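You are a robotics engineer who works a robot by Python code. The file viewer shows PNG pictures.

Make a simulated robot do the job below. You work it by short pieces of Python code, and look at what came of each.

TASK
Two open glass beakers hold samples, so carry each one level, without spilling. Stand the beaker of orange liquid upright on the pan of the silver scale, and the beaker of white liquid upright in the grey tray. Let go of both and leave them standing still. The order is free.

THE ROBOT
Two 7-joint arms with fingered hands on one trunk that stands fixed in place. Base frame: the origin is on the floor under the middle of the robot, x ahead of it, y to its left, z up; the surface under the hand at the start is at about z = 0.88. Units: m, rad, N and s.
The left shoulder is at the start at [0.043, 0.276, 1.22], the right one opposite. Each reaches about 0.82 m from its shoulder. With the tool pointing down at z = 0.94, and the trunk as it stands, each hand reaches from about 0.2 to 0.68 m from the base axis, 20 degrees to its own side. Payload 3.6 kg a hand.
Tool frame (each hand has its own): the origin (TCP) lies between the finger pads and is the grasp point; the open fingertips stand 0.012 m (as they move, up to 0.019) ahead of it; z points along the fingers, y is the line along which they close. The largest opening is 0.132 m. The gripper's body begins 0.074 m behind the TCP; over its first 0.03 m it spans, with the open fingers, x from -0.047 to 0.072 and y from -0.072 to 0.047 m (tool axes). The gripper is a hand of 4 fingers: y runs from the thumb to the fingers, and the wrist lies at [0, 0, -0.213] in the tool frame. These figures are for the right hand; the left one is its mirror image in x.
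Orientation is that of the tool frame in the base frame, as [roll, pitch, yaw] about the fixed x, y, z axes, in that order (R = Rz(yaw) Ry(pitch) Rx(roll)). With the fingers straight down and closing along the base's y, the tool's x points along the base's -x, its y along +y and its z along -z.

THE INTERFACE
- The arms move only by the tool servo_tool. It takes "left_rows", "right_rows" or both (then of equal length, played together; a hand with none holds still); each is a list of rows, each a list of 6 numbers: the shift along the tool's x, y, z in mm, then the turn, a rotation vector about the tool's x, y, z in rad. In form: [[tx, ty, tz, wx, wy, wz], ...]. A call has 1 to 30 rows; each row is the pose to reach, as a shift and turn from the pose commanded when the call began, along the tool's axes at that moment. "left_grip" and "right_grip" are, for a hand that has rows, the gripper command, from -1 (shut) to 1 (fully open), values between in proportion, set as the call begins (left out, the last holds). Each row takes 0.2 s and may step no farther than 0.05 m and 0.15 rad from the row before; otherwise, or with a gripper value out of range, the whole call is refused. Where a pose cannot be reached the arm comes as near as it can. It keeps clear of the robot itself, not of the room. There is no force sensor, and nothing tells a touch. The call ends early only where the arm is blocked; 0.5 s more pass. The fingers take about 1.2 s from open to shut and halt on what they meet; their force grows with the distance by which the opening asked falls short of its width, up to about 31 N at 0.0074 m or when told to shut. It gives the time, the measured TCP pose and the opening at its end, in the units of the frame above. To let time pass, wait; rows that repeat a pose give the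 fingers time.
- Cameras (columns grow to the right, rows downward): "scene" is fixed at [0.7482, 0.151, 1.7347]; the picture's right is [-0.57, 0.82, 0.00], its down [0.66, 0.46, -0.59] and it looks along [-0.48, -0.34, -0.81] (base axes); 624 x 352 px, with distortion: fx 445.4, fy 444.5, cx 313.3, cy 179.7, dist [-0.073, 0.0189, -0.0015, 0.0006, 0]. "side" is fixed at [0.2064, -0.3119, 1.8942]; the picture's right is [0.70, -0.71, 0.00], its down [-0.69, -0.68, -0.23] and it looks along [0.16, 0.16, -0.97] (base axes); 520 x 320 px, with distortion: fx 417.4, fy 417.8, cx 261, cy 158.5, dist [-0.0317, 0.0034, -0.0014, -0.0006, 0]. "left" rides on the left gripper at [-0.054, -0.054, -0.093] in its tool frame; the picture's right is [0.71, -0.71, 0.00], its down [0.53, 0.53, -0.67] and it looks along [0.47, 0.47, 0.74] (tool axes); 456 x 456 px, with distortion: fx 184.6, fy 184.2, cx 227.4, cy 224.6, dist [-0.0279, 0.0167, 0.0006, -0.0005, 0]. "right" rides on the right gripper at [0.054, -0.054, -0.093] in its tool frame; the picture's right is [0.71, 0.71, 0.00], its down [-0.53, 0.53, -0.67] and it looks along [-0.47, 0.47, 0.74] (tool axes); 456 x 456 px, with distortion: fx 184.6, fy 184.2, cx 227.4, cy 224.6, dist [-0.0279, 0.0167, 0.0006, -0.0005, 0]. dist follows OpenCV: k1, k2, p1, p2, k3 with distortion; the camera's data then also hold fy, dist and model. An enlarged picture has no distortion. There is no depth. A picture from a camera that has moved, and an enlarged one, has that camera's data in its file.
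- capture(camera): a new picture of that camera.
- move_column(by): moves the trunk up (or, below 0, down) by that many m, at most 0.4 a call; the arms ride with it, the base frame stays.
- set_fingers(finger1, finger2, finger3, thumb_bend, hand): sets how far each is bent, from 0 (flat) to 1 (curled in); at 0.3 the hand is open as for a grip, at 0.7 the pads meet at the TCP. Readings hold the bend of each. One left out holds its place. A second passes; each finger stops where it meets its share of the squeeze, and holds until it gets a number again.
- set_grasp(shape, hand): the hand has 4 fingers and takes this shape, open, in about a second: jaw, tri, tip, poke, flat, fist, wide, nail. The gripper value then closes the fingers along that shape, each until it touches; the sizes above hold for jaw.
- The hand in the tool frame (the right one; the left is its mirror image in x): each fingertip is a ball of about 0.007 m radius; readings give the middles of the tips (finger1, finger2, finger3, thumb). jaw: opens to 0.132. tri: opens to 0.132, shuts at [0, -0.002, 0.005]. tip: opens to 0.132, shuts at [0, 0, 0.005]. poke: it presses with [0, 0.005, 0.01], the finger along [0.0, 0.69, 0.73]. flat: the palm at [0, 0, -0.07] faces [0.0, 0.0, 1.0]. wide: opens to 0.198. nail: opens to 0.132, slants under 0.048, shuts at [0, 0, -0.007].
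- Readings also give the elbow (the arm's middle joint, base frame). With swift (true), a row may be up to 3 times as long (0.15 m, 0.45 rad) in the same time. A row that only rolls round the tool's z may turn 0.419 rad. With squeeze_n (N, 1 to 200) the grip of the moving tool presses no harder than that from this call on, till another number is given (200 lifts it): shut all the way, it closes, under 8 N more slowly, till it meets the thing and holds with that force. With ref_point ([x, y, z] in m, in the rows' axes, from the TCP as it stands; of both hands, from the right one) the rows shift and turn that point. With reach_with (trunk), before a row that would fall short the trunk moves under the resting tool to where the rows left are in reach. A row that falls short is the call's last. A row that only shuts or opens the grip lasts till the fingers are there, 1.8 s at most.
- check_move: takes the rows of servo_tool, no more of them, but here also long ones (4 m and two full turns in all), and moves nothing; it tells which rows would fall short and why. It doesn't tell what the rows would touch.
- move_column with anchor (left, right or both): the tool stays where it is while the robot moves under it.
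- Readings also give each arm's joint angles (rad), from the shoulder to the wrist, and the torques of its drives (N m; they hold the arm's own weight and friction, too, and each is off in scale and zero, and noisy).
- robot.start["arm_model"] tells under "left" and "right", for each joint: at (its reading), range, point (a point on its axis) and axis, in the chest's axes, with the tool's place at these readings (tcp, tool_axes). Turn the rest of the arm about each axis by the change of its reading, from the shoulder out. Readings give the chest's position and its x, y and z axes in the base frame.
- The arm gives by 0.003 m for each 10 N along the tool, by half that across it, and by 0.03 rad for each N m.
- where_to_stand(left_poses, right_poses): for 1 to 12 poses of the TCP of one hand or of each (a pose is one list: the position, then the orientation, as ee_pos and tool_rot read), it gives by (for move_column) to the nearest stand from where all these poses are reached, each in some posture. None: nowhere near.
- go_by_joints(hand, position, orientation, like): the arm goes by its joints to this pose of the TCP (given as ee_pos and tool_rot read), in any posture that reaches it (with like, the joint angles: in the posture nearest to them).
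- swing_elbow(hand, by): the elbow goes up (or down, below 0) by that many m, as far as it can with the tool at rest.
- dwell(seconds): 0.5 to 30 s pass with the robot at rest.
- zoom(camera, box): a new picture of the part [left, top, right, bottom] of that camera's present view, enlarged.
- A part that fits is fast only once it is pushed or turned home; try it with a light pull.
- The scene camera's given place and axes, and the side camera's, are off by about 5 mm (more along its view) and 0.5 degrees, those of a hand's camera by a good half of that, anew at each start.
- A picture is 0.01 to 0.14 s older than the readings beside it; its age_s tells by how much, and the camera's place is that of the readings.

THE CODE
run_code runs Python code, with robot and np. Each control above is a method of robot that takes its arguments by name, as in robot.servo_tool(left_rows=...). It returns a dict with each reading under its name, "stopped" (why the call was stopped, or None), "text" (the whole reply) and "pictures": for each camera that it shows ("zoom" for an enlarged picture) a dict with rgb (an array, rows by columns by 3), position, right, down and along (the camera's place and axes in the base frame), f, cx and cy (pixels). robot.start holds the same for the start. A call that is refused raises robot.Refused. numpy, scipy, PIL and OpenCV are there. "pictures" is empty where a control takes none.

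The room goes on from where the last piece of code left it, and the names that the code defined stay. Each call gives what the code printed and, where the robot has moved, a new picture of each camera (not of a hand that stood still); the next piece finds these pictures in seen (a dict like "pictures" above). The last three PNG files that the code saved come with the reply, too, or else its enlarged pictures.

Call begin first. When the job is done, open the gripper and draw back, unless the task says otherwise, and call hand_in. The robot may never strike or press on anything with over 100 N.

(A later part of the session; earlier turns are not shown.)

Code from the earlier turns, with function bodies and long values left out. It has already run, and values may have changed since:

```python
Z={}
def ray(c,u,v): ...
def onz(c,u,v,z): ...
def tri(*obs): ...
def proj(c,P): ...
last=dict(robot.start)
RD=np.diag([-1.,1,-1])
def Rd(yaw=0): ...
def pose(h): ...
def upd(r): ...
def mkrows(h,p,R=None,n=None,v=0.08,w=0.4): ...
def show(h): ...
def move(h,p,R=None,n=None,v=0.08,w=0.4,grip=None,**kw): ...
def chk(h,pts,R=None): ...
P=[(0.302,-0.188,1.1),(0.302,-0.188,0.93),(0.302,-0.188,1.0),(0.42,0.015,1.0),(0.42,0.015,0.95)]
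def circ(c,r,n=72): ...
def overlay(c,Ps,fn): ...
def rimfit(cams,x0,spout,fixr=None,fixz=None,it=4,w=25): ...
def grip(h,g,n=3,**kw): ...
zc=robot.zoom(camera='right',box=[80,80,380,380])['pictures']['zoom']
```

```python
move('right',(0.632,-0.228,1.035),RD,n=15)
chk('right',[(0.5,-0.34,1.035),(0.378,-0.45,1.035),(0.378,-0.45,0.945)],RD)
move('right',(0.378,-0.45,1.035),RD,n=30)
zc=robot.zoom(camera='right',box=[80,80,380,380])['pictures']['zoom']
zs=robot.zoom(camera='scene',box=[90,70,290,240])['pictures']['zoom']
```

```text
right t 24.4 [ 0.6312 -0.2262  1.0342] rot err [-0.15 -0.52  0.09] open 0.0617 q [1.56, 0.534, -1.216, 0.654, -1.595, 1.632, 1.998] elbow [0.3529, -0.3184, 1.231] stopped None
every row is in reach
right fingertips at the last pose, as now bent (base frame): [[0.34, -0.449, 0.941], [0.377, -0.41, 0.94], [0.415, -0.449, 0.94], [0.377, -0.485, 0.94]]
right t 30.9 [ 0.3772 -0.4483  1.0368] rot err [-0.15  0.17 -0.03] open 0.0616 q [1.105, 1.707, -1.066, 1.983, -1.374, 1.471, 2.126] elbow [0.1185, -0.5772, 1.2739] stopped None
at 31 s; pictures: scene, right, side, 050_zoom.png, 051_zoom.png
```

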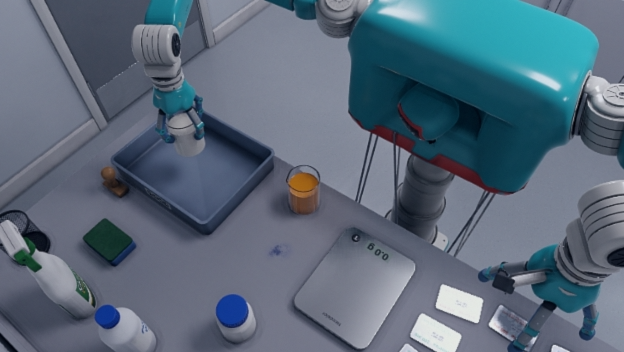

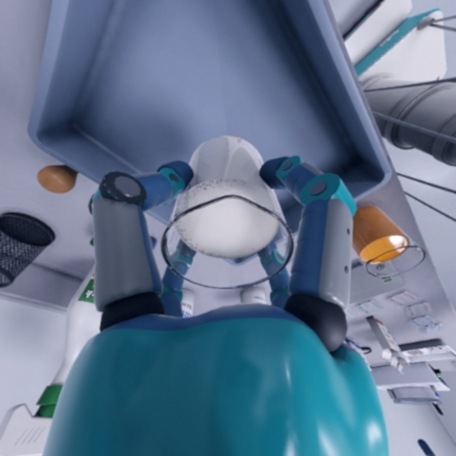

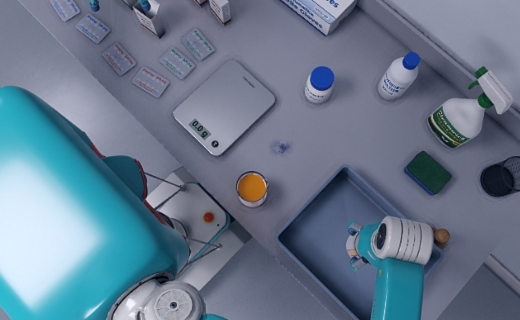

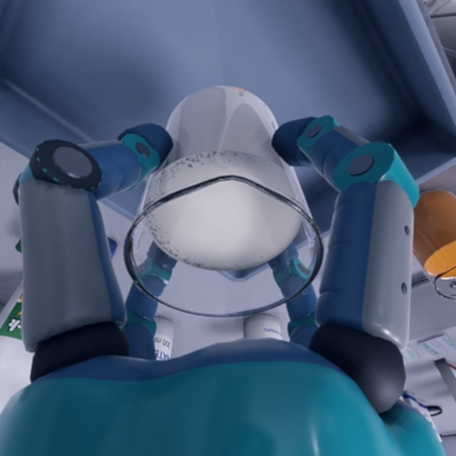

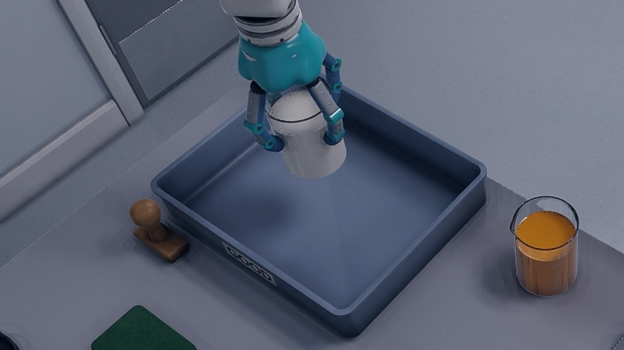

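```python
move('right',(0.378,-0.45,0.956),RD,n=16)
def step(h,dz,n=2):
    r=upd(robot.servo_tool(**{h+'_rows':[[0,0,dz*(i+1)/n,0,0,0] for i in range(n)]}))
    print(last[h+'_ee_pos'],last[h+'_tool_rot'],last[h+'_joint torques'],last[h+'_opening'],last[h+'_fingertips'][0],last['stopped'])
print(last['right_joint torques'])
for i in range(5): step('right',1.5)
zc=robot.zoom(camera='right',box=[80,80,380,380])['pictures']['zoom']
zs=robot.zoom(camera='scene',box=[130,100,250,190])['pictures']['zoom']
```

```text
right t 34.6 [ 0.3784 -0.4523  0.9553] rot err [-0.15  0.17 -0.03] open 0.0616 q [0.963, 1.635, -1.136, 1.974, -1.513, 1.299, 2.145] elbow [0.1298, -0.579, 1.246] stopped None
[9.01, 8.89, 6.69, -0.46, 0.02, 0.04, -0.04]
[0.3784, -0.4514, 0.9545] [-3.139, -0.003, 3.141] [8.86, 8.12, 6.71, -0.47, 0.01, 0.04, 0.0] 0.0616 [0.0374, 0.0, 0.0052] None
[0.3784, -0.4512, 0.9524] [-3.139, -0.003, 3.141] [8.64, 8.37, 6.59, -0.28, -0.02, 0.07, 0.01] 0.0616 [0.0374, 0.0, 0.0052] None
[0.3778, -0.4528, 0.9509] [-3.139, -0.003, 3.141] [9.05, 8.88, 6.34, -0.39, 0.01, 0.1, 0.05] 0.0619 [0.0374, 0.0, 0.0052] None
[0.3784, -0.4515, 0.949] [-3.139, -0.003, 3.141] [8.94, 8.81, 6.62, -0.45, -0.02, 0.08, 0.02] 0.0619 [0.0374, 0.0, 0.0052] None
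[0.3772, -0.4517, 0.9476] [-3.139, -0.003, 3.141] [9.06, 8.33, 6.4, -0.47, 0.02, 0.03, 0.01] 0.0619 [0.0374, 0.0, 0.0052] None
at 39 s; pictures: scene, right, side, 059_zoom.png, 060_zoom.png
```

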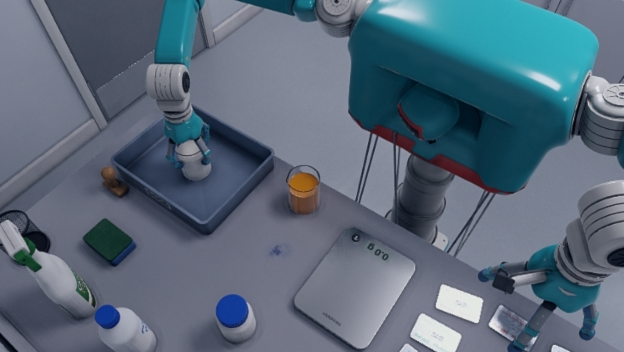

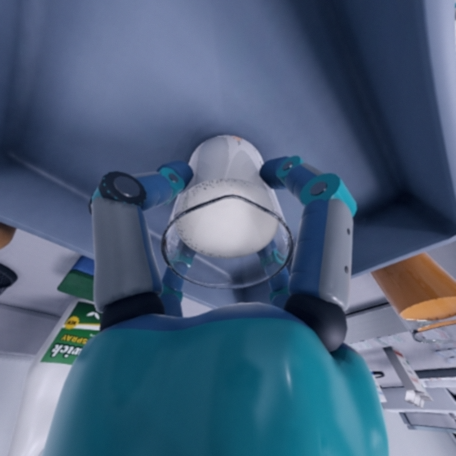

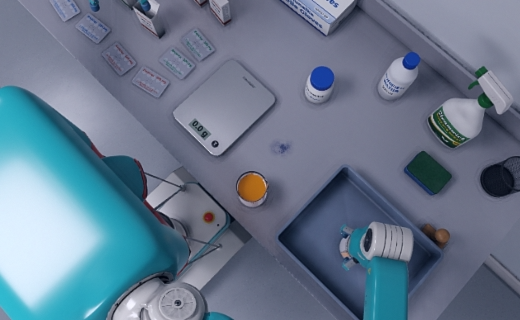

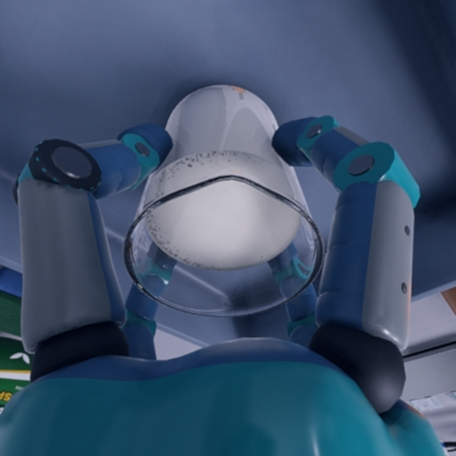

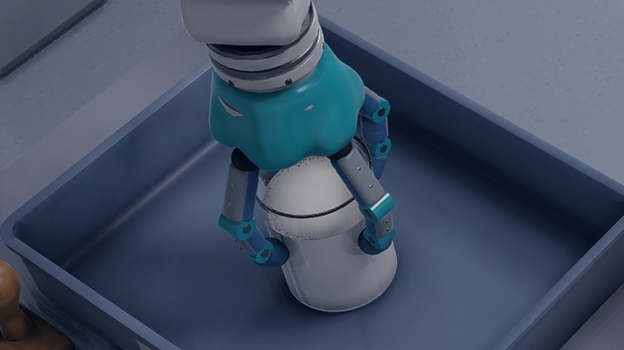

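```python
for i in range(6):
    step('right',1.0)
    t=last['right_joint torques']
    if t[0]+t[1]+t[2]<22.0: break
```

```text
[0.3784, -0.4503, 0.9472] [-3.139, -0.003, 3.141] [7.96, 8.66, 5.76, -0.22, 0.17, 0.08, -0.02] 0.0619 [0.0374, 0.0, 0.0052] None
[0.3783, -0.4507, 0.9471] [-3.141, -0.003, 3.14] [7.92, 8.66, 5.73, -0.45, 0.0, 0.23, -0.02] 0.0619 [0.0374, 0.0, 0.0052] None
[0.3779, -0.4505, 0.9469] [-3.141, -0.003, 3.14] [7.13, 7.29, 4.72, 0.26, 0.2, 0.25, -0.02] 0.0617 [0.0374, 0.0, 0.0052] None
at 42 s; pictures: scene, side
```

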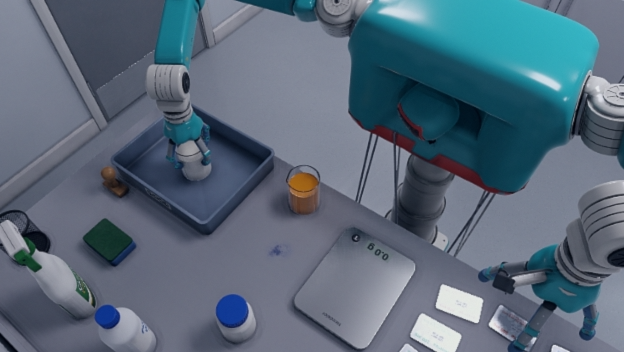

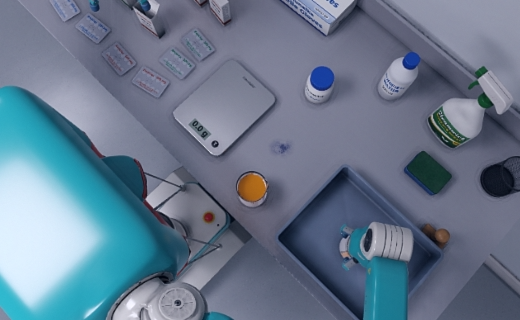

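```python
step('right',-0.8)
grip('right',0.15,n=4)
grip('right',0.65,n=3)
p=pose('right')[0]
move('right',(p[0],p[1],1.07),RD,v=0.05)
zs=robot.zoom(camera='scene',box=[130,100,250,190])['pictures']['zoom']
chk('right',P,Rd(90))
```

```text
[0.3772, -0.4508, 0.9482] [-3.141, -0.003, 3.141] [6.94, 7.39, 4.58, -0.03, 0.2, 0.26, -0.01] 0.062 [0.0374, 0.0, 0.0052] None
right t 44.4 [ 0.3769 -0.4507  0.9477] rot err [-0.15  0.17 -0.03] open 0.0753 q [0.948, 1.625, -1.143, 1.972, -1.531, 1.279, 2.15] elbow [0.1293, -0.5758, 1.2426] stopped None
[[0.0438, 0.0007, 0.0051], [-0.0003, 0.0455, 0.0052], [-0.0439, 0.0001, 0.0048], [0.0, -0.0435, 0.0049]] [0.47, 0.47, 0.47, 0.47]
right t 46.0 [ 0.3769 -0.4508  0.9477] rot err [-0.15  0.17 -0.03] open 0.1071 q [0.948, 1.625, -1.143, 1.972, -1.531, 1.279, 2.15] elbow [0.1293, -0.5758, 1.2426] stopped None
[[0.0617, -0.0003, 0.0044], [0.0005, 0.0613, 0.0052], [-0.0613, -0.0003, 0.0045], [-0.0001, -0.0607, 0.0049]] [0.37, 0.37, 0.37, 0.38]
right t 49.1 [ 0.3763 -0.4523  1.0684] rot err [ 0.21 -0.11 -0.03] open 0.1071 q [1.121, 1.724, -0.991, 1.958, -1.328, 1.548, 2.107] elbow [0.1106, -0.5764, 1.2809] stopped None
every row is in reach
right fingertips at the last pose, as now bent (base frame): [[0.423, -0.045, 0.945], [0.362, 0.016, 0.945], [0.423, 0.077, 0.945], [0.484, 0.016, 0.945]]
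at 49 s; pictures: scene, right, side, 070_zoom.png
```

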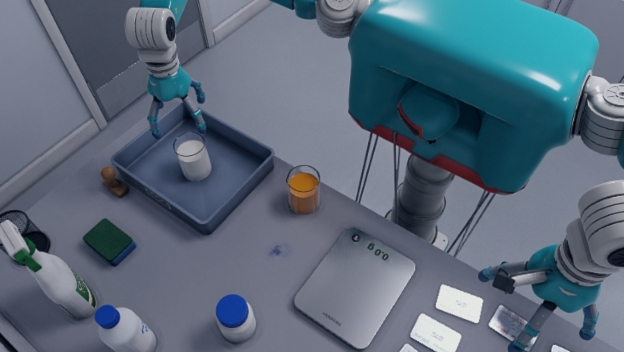

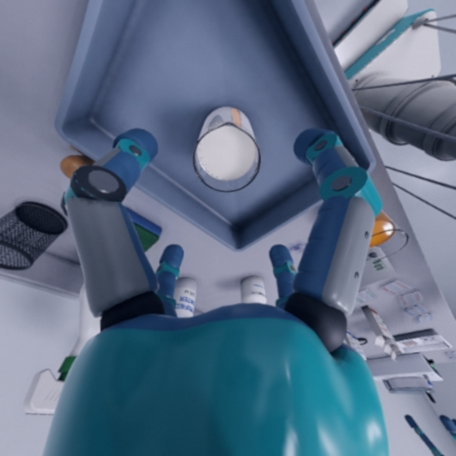

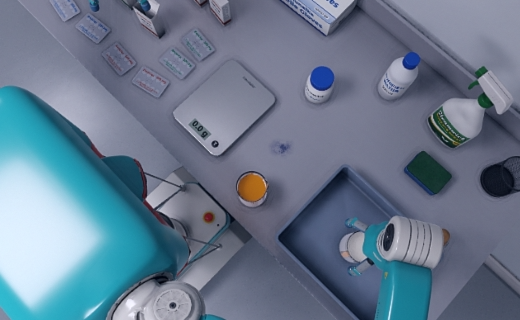

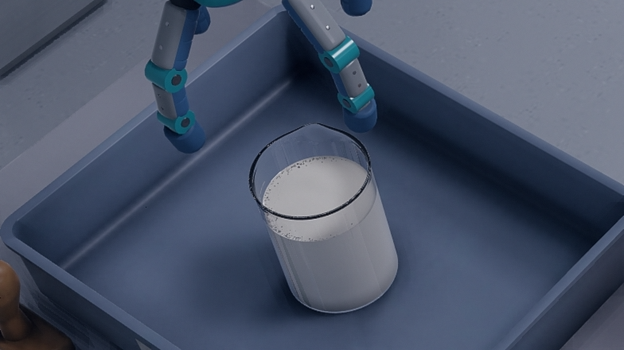

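```python
R9=Rd(90)
move('right',(0.303,-0.187,1.07),R9,n=26)
move('right',(0.303,-0.187,1.01),R9,v=0.04)
zB=robot.zoom(camera='right',box=[150,100,310,260])['pictures']['zoom']
xo=rimfit([zB],(0.302,-0.184,0.973,0.0342),-41,fixr=0.0342,w=20)
overlay(zB,[circ(xo[:3],xo[3],36)],'b.png')
print(last['chest position'])
```

```text
right t 54.4 [ 0.305  -0.1851  1.0688] rot err [-2.10e-01  6.00e-02  8.97e+01] open 0.1071 q [1.405, 1.049, -0.986, 2.353, -1.344, 1.693, 1.618] elbow [0.2891, -0.4692, 1.2455] stopped None
right t 56.3 [ 0.3019 -0.1886  1.0114] rot err [ 0.34 -0.11 90.1 ] open 0.1071 q [1.278, 1.037, -1.07, 2.395, -1.529, 1.628, 1.611] elbow [0.2841, -0.48, 1.2082] stopped None
[ 0.3024 -0.1813  0.9725  0.0342] med res 0.00019
[0.0044, 0.0004, 1.1958]
at 56 s; pictures: scene, right, side, b.png
```

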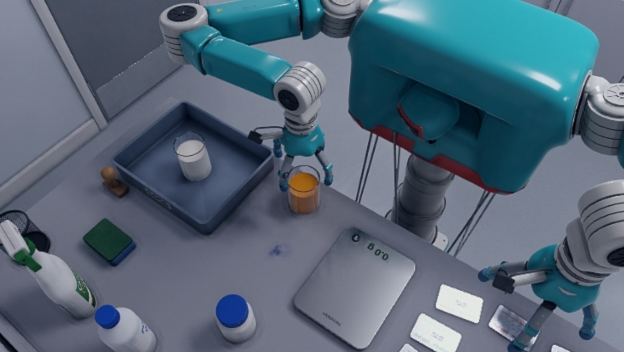

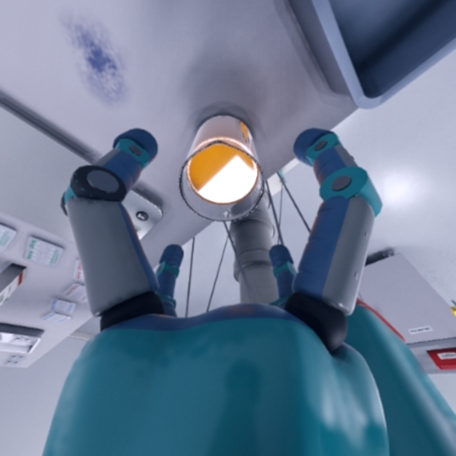

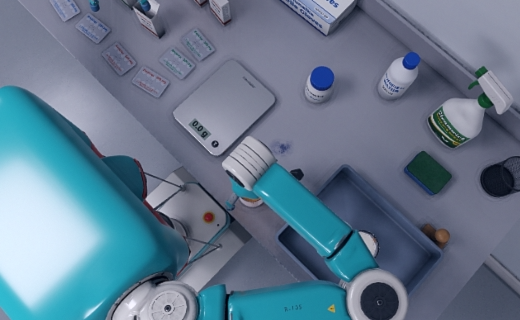

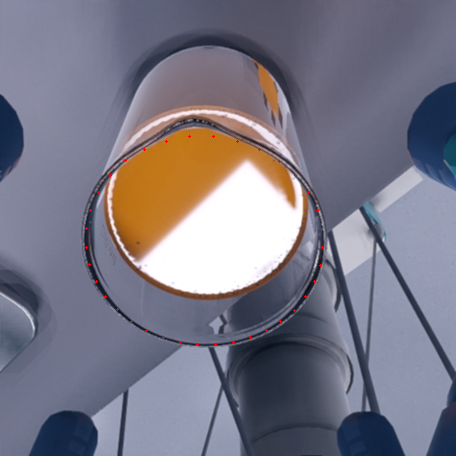

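```python
move('right',(0.3025,-0.1835,1.0),R9,n=4)
move('right',(0.3025,-0.1835,0.943),R9,v=0.03)
zc=robot.zoom(camera='right',box=[80,80,380,380])['pictures']['zoom']
x=rimfit([zc],xo,-41,fixr=0.0342,w=10)
chk('right',[(0.3025,-0.1835,1.01),(0.36,-0.09,1.01),(0.422,0.016,1.01),(0.422,0.016,0.955)],R9)
zs=robot.zoom(camera='scene',box=[250,140,360,230])['pictures']['zoom']
```

```text
right t 57.4 [ 0.3036 -0.1829  0.9995] rot err [ 2.10e-01 -6.00e-02  9.01e+01] open 0.1071 q [1.262, 1.011, -1.094, 2.386, -1.571, 1.621, 1.62] elbow [0.2871, -0.473, 1.1974] stopped None
right t 59.8 [ 0.3028 -0.1831  0.9432] rot err [-3.40e-01 -7.00e-02  9.01e+01] open 0.1071 q [1.15, 0.969, -1.215, 2.367, -1.777, 1.566, 1.613] elbow [0.2838, -0.4716, 1.1649] stopped None
[ 0.3033 -0.1832  0.9732  0.0342] med res 0.0004
every row is in reach
right fingertips at the last pose, as now bent (base frame): [[0.423, -0.046, 0.949], [0.362, 0.016, 0.949], [0.423, 0.076, 0.949], [0.484, 0.015, 0.949]]
at 60 s; pictures: scene, right, side, 079_zoom.png, 081_zoom.png
```

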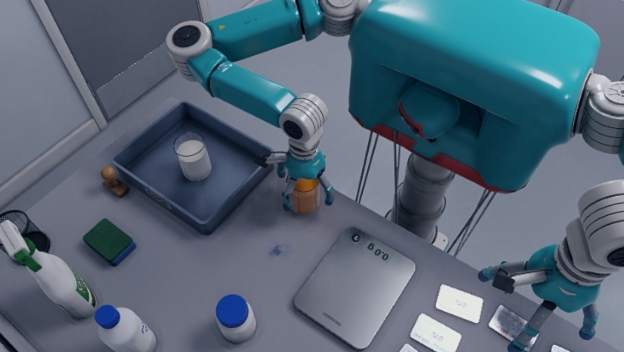

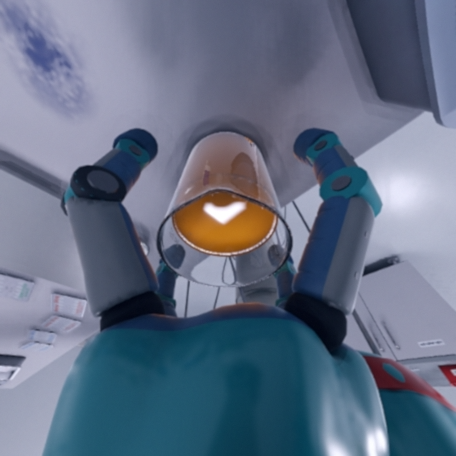

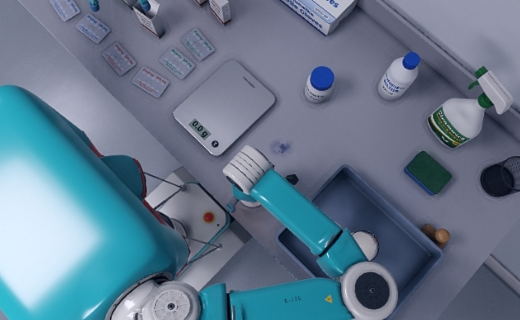

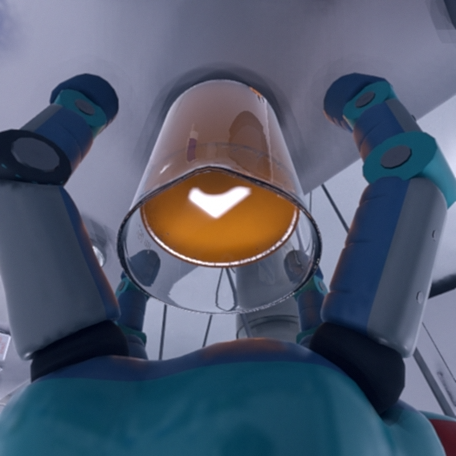

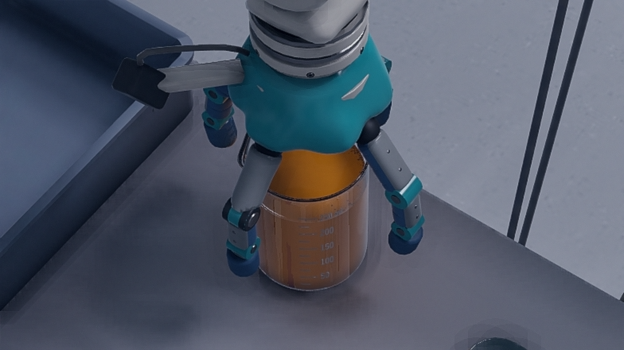

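```python
move('right',(0.303,-0.1845,0.943),R9,n=3)
grip('right',0.2,squeeze_n=6)
grip('right',-1,n=6,squeeze_n=5)
grip('right',-1,n=4,squeeze_n=18)
go=pose('right')
move('right',(go[0][0],go[0][1],0.965),R9,n=10)
zc=robot.zoom(camera='right',box=[80,80,380,380])['pictures']['zoom']
x=rimfit([zc],(go[0][0],go[0][1],0.995,0.0342),-41,fixr=0.0342,w=10)
Z['ss']=robot.zoom(camera='scene',box=[280,220,430,352])['pictures']['zoom']
Z['ds']=robot.zoom(camera='side',box=[160,50,290,165])['pictures']['zoom']
```

```text
right t 60.7 [ 0.3028 -0.1859  0.9432] rot err [-3.40e-01 -7.00e-02  9.01e+01] open 0.1071 q [1.148, 0.974, -1.213, 2.368, -1.777, 1.564, 1.606] elbow [0.2851, -0.4718, 1.1654] stopped None
right t 62.3 [ 0.3029 -0.1857  0.9433] rot err [-3.40e-01 -7.00e-02  9.01e+01] open 0.079 q [1.148, 0.974, -1.213, 2.367, -1.777, 1.564, 1.606] elbow [0.2851, -0.4718, 1.1654] stopped None
[[0.0461, 0.0002, 0.0042], [-0.0001, 0.0461, 0.0047], [-0.046, 0.0009, 0.0058], [0.0001, -0.0463, 0.005]] [0.46, 0.46, 0.46, 0.46]
right t 64.5 [ 0.303  -0.1858  0.943 ] rot err [-3.40e-01 -7.00e-02  9.01e+01] open 0.0642 q [1.148, 0.974, -1.213, 2.367, -1.777, 1.564, 1.606] elbow [0.2851, -0.4718, 1.1654] stopped None
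[[0.0383, 0.0004, 0.0051], [-0.0002, 0.0373, 0.0047], [-0.0389, 0.0002, 0.0049], [-0.0004, -0.0388, 0.0052]] [0.51, 0.51, 0.51, 0.5]
right t 65.4 [ 0.303  -0.1858  0.9427] rot err [-3.40e-01 -7.00e-02  9.01e+01] open 0.0626 q [1.147, 0.974, -1.215, 2.367, -1.778, 1.562, 1.606] elbow [0.2854, -0.475, 1.1631] stopped None
[[0.0365, 0.0002, 0.0047], [-0.0006, 0.0371, 0.0052], [-0.0387, -0.0003, 0.0051], [0.0002, -0.0378, 0.0049]] [0.52, 0.52, 0.51, 0.51]
right t 67.9 [ 0.3025 -0.1839  0.9654] rot err [ 6.00e-02 -1.20e-01  8.97e+01] open 0.0626 q [1.187, 0.988, -1.168, 2.377, -1.7, 1.585, 1.616] elbow [0.285, -0.4735, 1.179] stopped None
[ 0.3036 -0.1821  0.9963  0.0342] med res 0.00054
at 68 s; pictures: scene, right, side, 088_zoom.png, 089_zoom.png, 090_zoom.png
```

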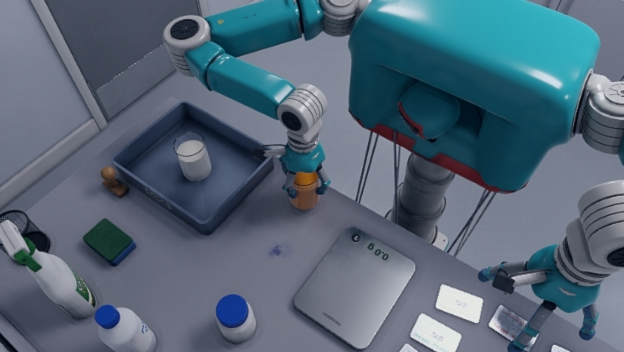

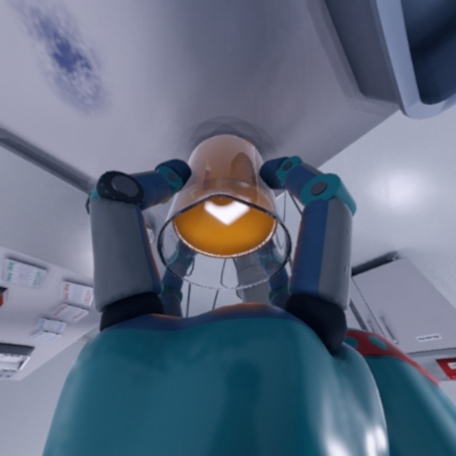

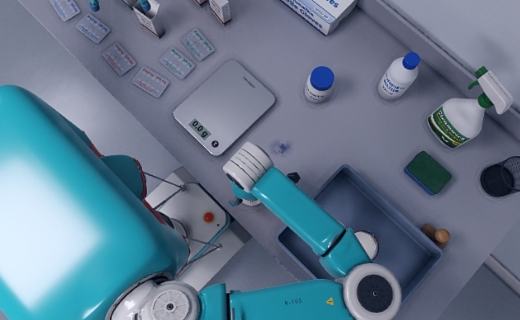

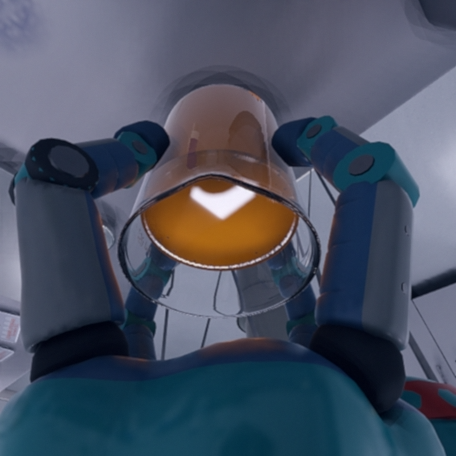

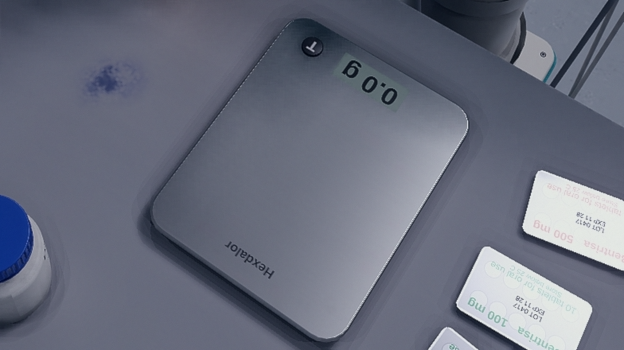

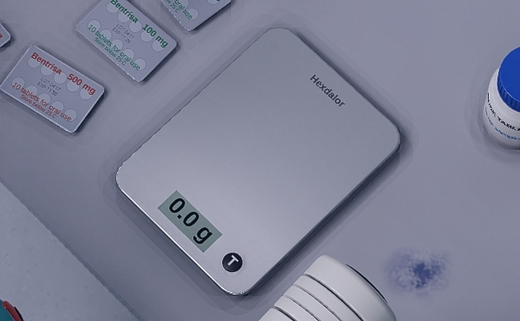

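```python
print('T',tri((Z['ss'],312.5,46),(Z['ds'],232,262)))
print('g',tri((Z['ss'],352,68),(Z['ds'],202,234)))
print('0',tri((Z['ss'],390,96),(Z['ds'],177,206)))
print('logo',tri((Z['ss'],249,259),(Z['ds'],327,90)))
for uv in [(113,175),(240,298),(404,138),(282,22)]: print('scale',onz(Z['ds'],*uv,0.893))
move('right',(0.305,-0.182,1.01),R9,n=10)
move('right',(0.422,0.016,1.01),R9,n=30)
zc=robot.zoom(camera='right',box=[60,0,400,340])['pictures']['zoom']
zs=robot.zoom(camera='scene',box=[280,220,430,352])['pictures']['zoom']
```

```text
T (array([ 0.3215, -0.0378,  0.8921]), [0.0004, 0.0004])
g (array([ 3.207e-01, -5.000e-04,  8.934e-01]), [0.0002, 0.0002])
0 (array([0.3233, 0.0363, 0.8897]), [0.0007, 0.0007])
logo (array([0.4981, 0.0175, 0.8918]), [0.0, 0.0])
scale [0.30297603 0.0974823  0.893     ]
scale [ 0.30359674 -0.06720752  0.893     ]
scale [ 0.51365477 -0.06640084  0.893     ]
scale [0.51683238 0.09554331 0.893     ]
right t 70.4 [ 0.3063 -0.1833  1.0079] rot err [ 1.60e-01 -2.00e-02  8.97e+01] open 0.0625 q [1.272, 1.009, -1.086, 2.372, -1.553, 1.63, 1.618] elbow [0.287, -0.4708, 1.2049] stopped None
right t 76.9 [0.4216 0.0163 1.0111] rot err [ 0.12  0.12 90.27] open 0.0625 q [1.522, 0.344, -1.192, 1.51, -1.621, 1.644, 1.445] elbow [0.356, -0.2651, 1.2071] stopped None
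at 77 s; pictures: scene, right, side, 094_zoom.png, 095_zoom.png
```

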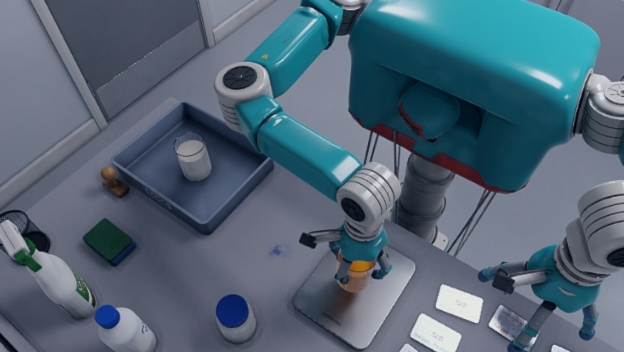

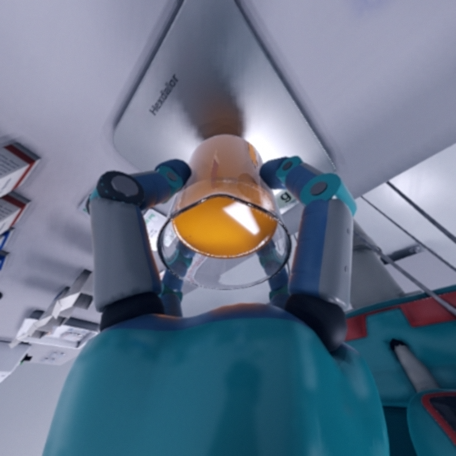

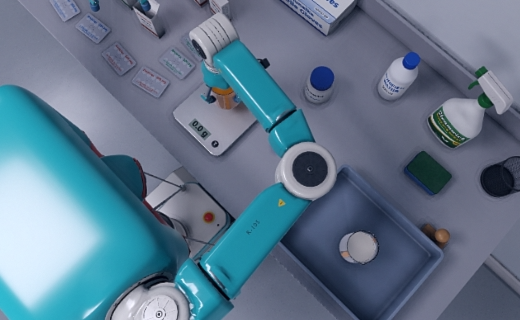

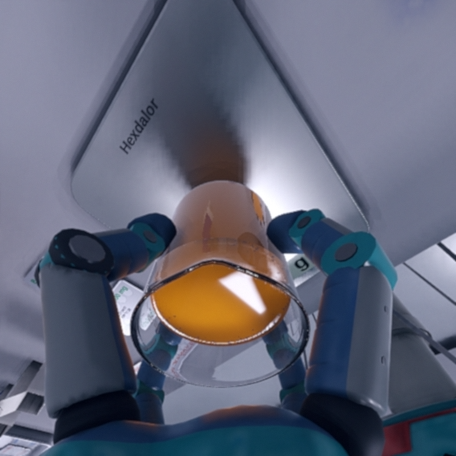

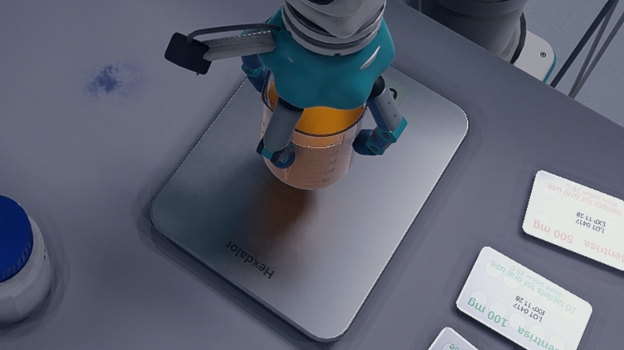

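```python
move('right',(0.421,0.017,0.971),R9,n=12)
t0=last['right_joint torques'];print(t0)
for i in range(14):
    step('right',1.2)
    t=last['right_joint torques']
    if t[0]+t[2]<t0[0]+t0[2]-2.0: break
zd=robot.zoom(camera='side',box=[160,70,270,165])['pictures']['zoom']
zs=robot.zoom(camera='scene',box=[280,220,430,352])['pictures']['zoom']
```

```text
right t 79.8 [0.4198 0.0172 0.9708] rot err [ 0.12  0.12 90.27] open 0.0621 q [1.466, 0.323, -1.243, 1.501, -1.677, 1.587, 1.44] elbow [0.3525, -0.2658, 1.1844] stopped None
[15.22, 4.31, 7.07, 0.78, -0.01, -0.02, -0.01]
[0.4178, 0.0173, 0.9685] [3.139, 0.0, -1.566] [15.15, 4.03, 7.05, 0.84, -0.07, 0.0, -0.06] 0.0621 [0.0365, 0.0002, 0.0047] None
[0.4185, 0.0162, 0.9687] [3.139, 0.0, -1.566] [14.96, 4.24, 6.93, 0.83, 0.03, 0.07, -0.05] 0.0622 [0.0365, 0.0002, 0.0047] None
[0.4186, 0.0172, 0.9682] [3.139, 0.0, -1.566] [15.17, 3.31, 7.38, 0.67, -0.04, 0.04, -0.01] 0.0624 [0.0365, 0.0002, 0.0047] None
[0.4199, 0.0172, 0.9656] [3.139, 0.0, -1.566] [15.34, 4.15, 6.94, 0.83, 0.0, 0.02, 0.0] 0.0624 [0.0365, 0.0002, 0.0047] None
[0.4202, 0.017, 0.9651] [3.139, 0.002, -1.566] [15.03, 3.96, 6.91, 0.89, -0.02, 0.04, -0.04] 0.0624 [0.0365, 0.0002, 0.0047] None
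[0.4192, 0.0175, 0.9641] [3.139, 0.0, -1.566] [15.24, 3.45, 6.91, 0.54, -0.03, 0.05, -0.01] 0.0624 [0.0365, 0.0002, 0.0047] None
[0.4194, 0.0168, 0.961] [3.141, 0.002, -1.566] [15.09, 3.46, 6.73, 0.64, -0.06, 0.01, 0.01] 0.0624 [0.0365, 0.0002, 0.0047] None
[0.4204, 0.0177, 0.9607] [3.139, 0.002, -1.566] [15.38, 4.26, 6.89, 0.91, -0.03, 0.01, 0.0] 0.0624 [0.0365, 0.0002, 0.0047] None
[0.4204, 0.0176, 0.9607] [3.139, 0.0, -1.566] [15.31, 3.58, 7.14, 0.88, 0.0, 0.02, 0.02] 0.0624 [0.0365, 0.0002, 0.0047] None
[0.4202, 0.018, 0.9588] [3.141, 0.0, -1.566] [15.09, 2.98, 5.99, 0.77, 0.0, -0.11, 0.01] 0.0624 [0.0365, 0.0002, 0.0047] None
[0.4201, 0.0176, 0.9584] [-3.141, 0.0, -1.566] [13.1, 4.06, 4.95, 0.7, -0.02, 0.2, -0.01] 0.0624 [0.0365, 0.0002, 0.0047] None
at 90 s; pictures: scene, right, side, 109_zoom.png, 110_zoom.png
```

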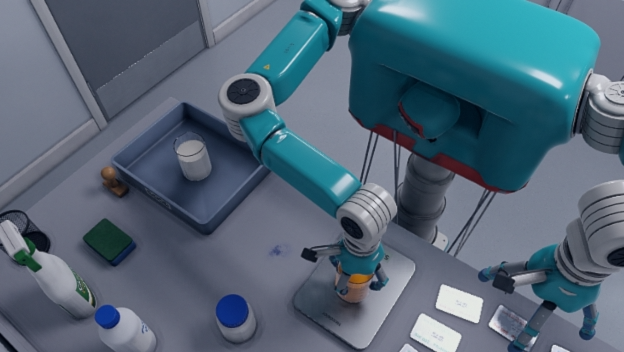

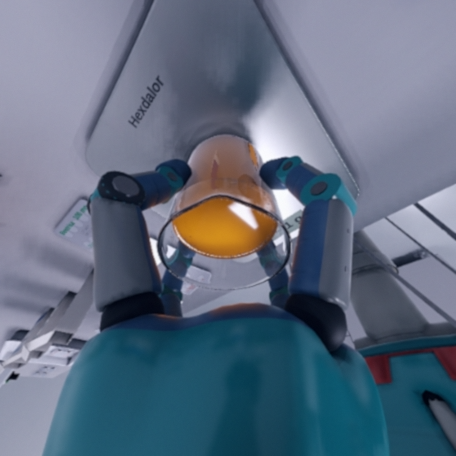

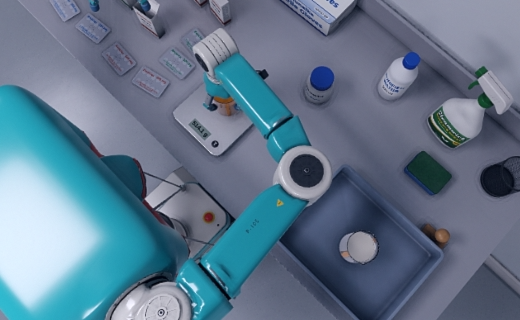

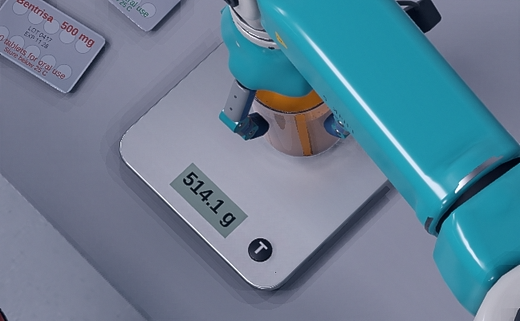

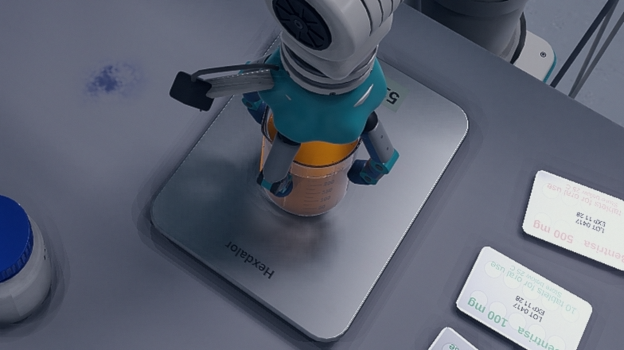

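```python
grip('right',0.15,n=4)
grip('right',0.65,n=3)
p=pose('right')[0]
move('right',(p[0],p[1],1.10),R9,v=0.05)
move('right',(0.40,-0.22,1.16),R9,v=0.1)
upd(robot.dwell(seconds=2))
zd=robot.zoom(camera='side',box=[160,50,290,165])['pictures']['zoom']
zs=robot.zoom(camera='scene',box=[280,220,430,352])['pictures']['zoom']
zt=robot.zoom(camera='scene',box=[90,90,290,240])['pictures']['zoom']
```

```text
right t 91.4 [0.4188 0.0183 0.9574] rot err [ 1.600e-01 -2.000e-02  9.027e+01] open 0.0754 q [1.447, 0.316, -1.262, 1.497, -1.698, 1.566, 1.44] elbow [0.354, -0.2657, 1.1773] stopped None
[[0.0445, 0.0004, 0.0048], [-0.0005, 0.0449, 0.0049], [-0.0452, 0.0003, 0.0045], [0.0002, -0.0444, 0.0052]] [0.47, 0.47, 0.47, 0.47]
right t 93.0 [0.4188 0.0182 0.9574] rot err [ 1.600e-01 -2.000e-02  9.027e+01] open 0.108 q [1.447, 0.316, -1.262, 1.497, -1.698, 1.566, 1.44] elbow [0.354, -0.2657, 1.1773] stopped None
[[0.0608, -0.0003, 0.0052], [0.0008, 0.0599, 0.005], [-0.061, 0.0005, 0.0044], [0.0011, -0.0606, 0.0046]] [0.37, 0.37, 0.37, 0.38]
right t 96.5 [0.4203 0.0177 1.0996] rot err [-0.15  0.12 89.93] open 0.108 q [1.703, 0.382, -1.15, 1.457, -1.45, 1.716, 1.436] elbow [0.3512, -0.2576, 1.2725] stopped None
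right t 99.5 [ 0.3978 -0.2193  1.1612] rot err [-1.100e-01  7.000e-02  8.993e+01] open 0.108 q [1.66, 1.136, -1.105, 1.922, -1.204, 1.763, 1.201] elbow [0.2715, -0.469, 1.3106] stopped None
at 101 s; pictures: scene, right, side, 117_zoom.png, 118_zoom.png, 119_zoom.png
```

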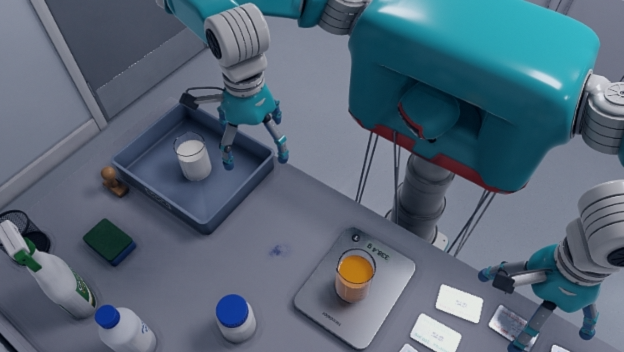

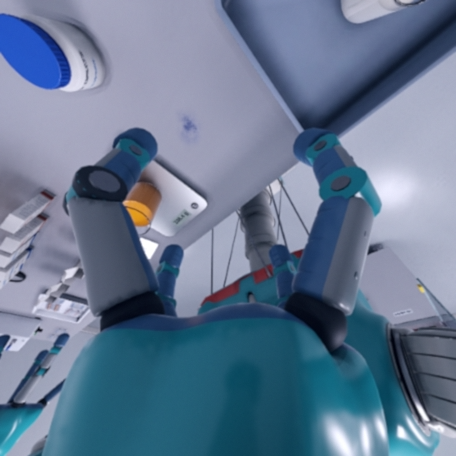

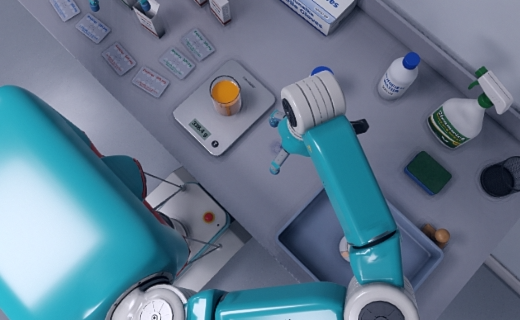

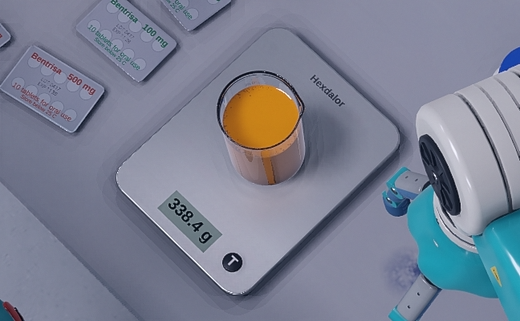

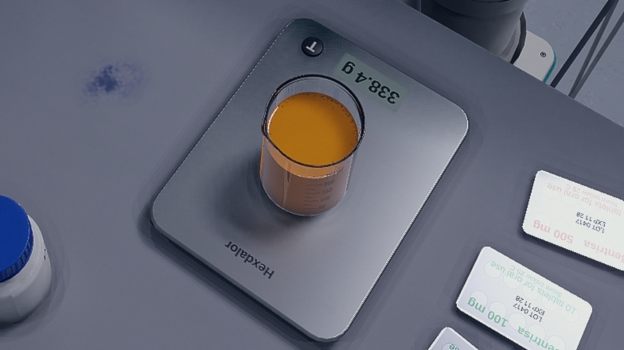

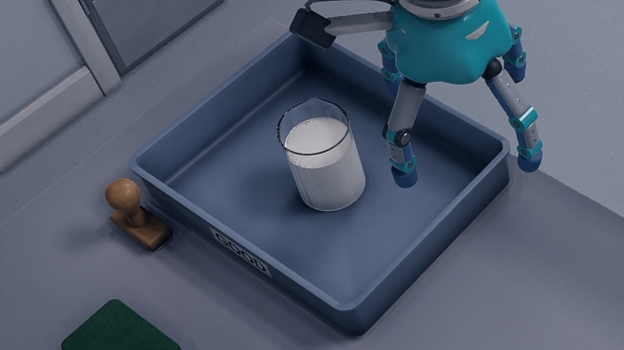

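Request:
hand_in()

```text
Handed in.
```

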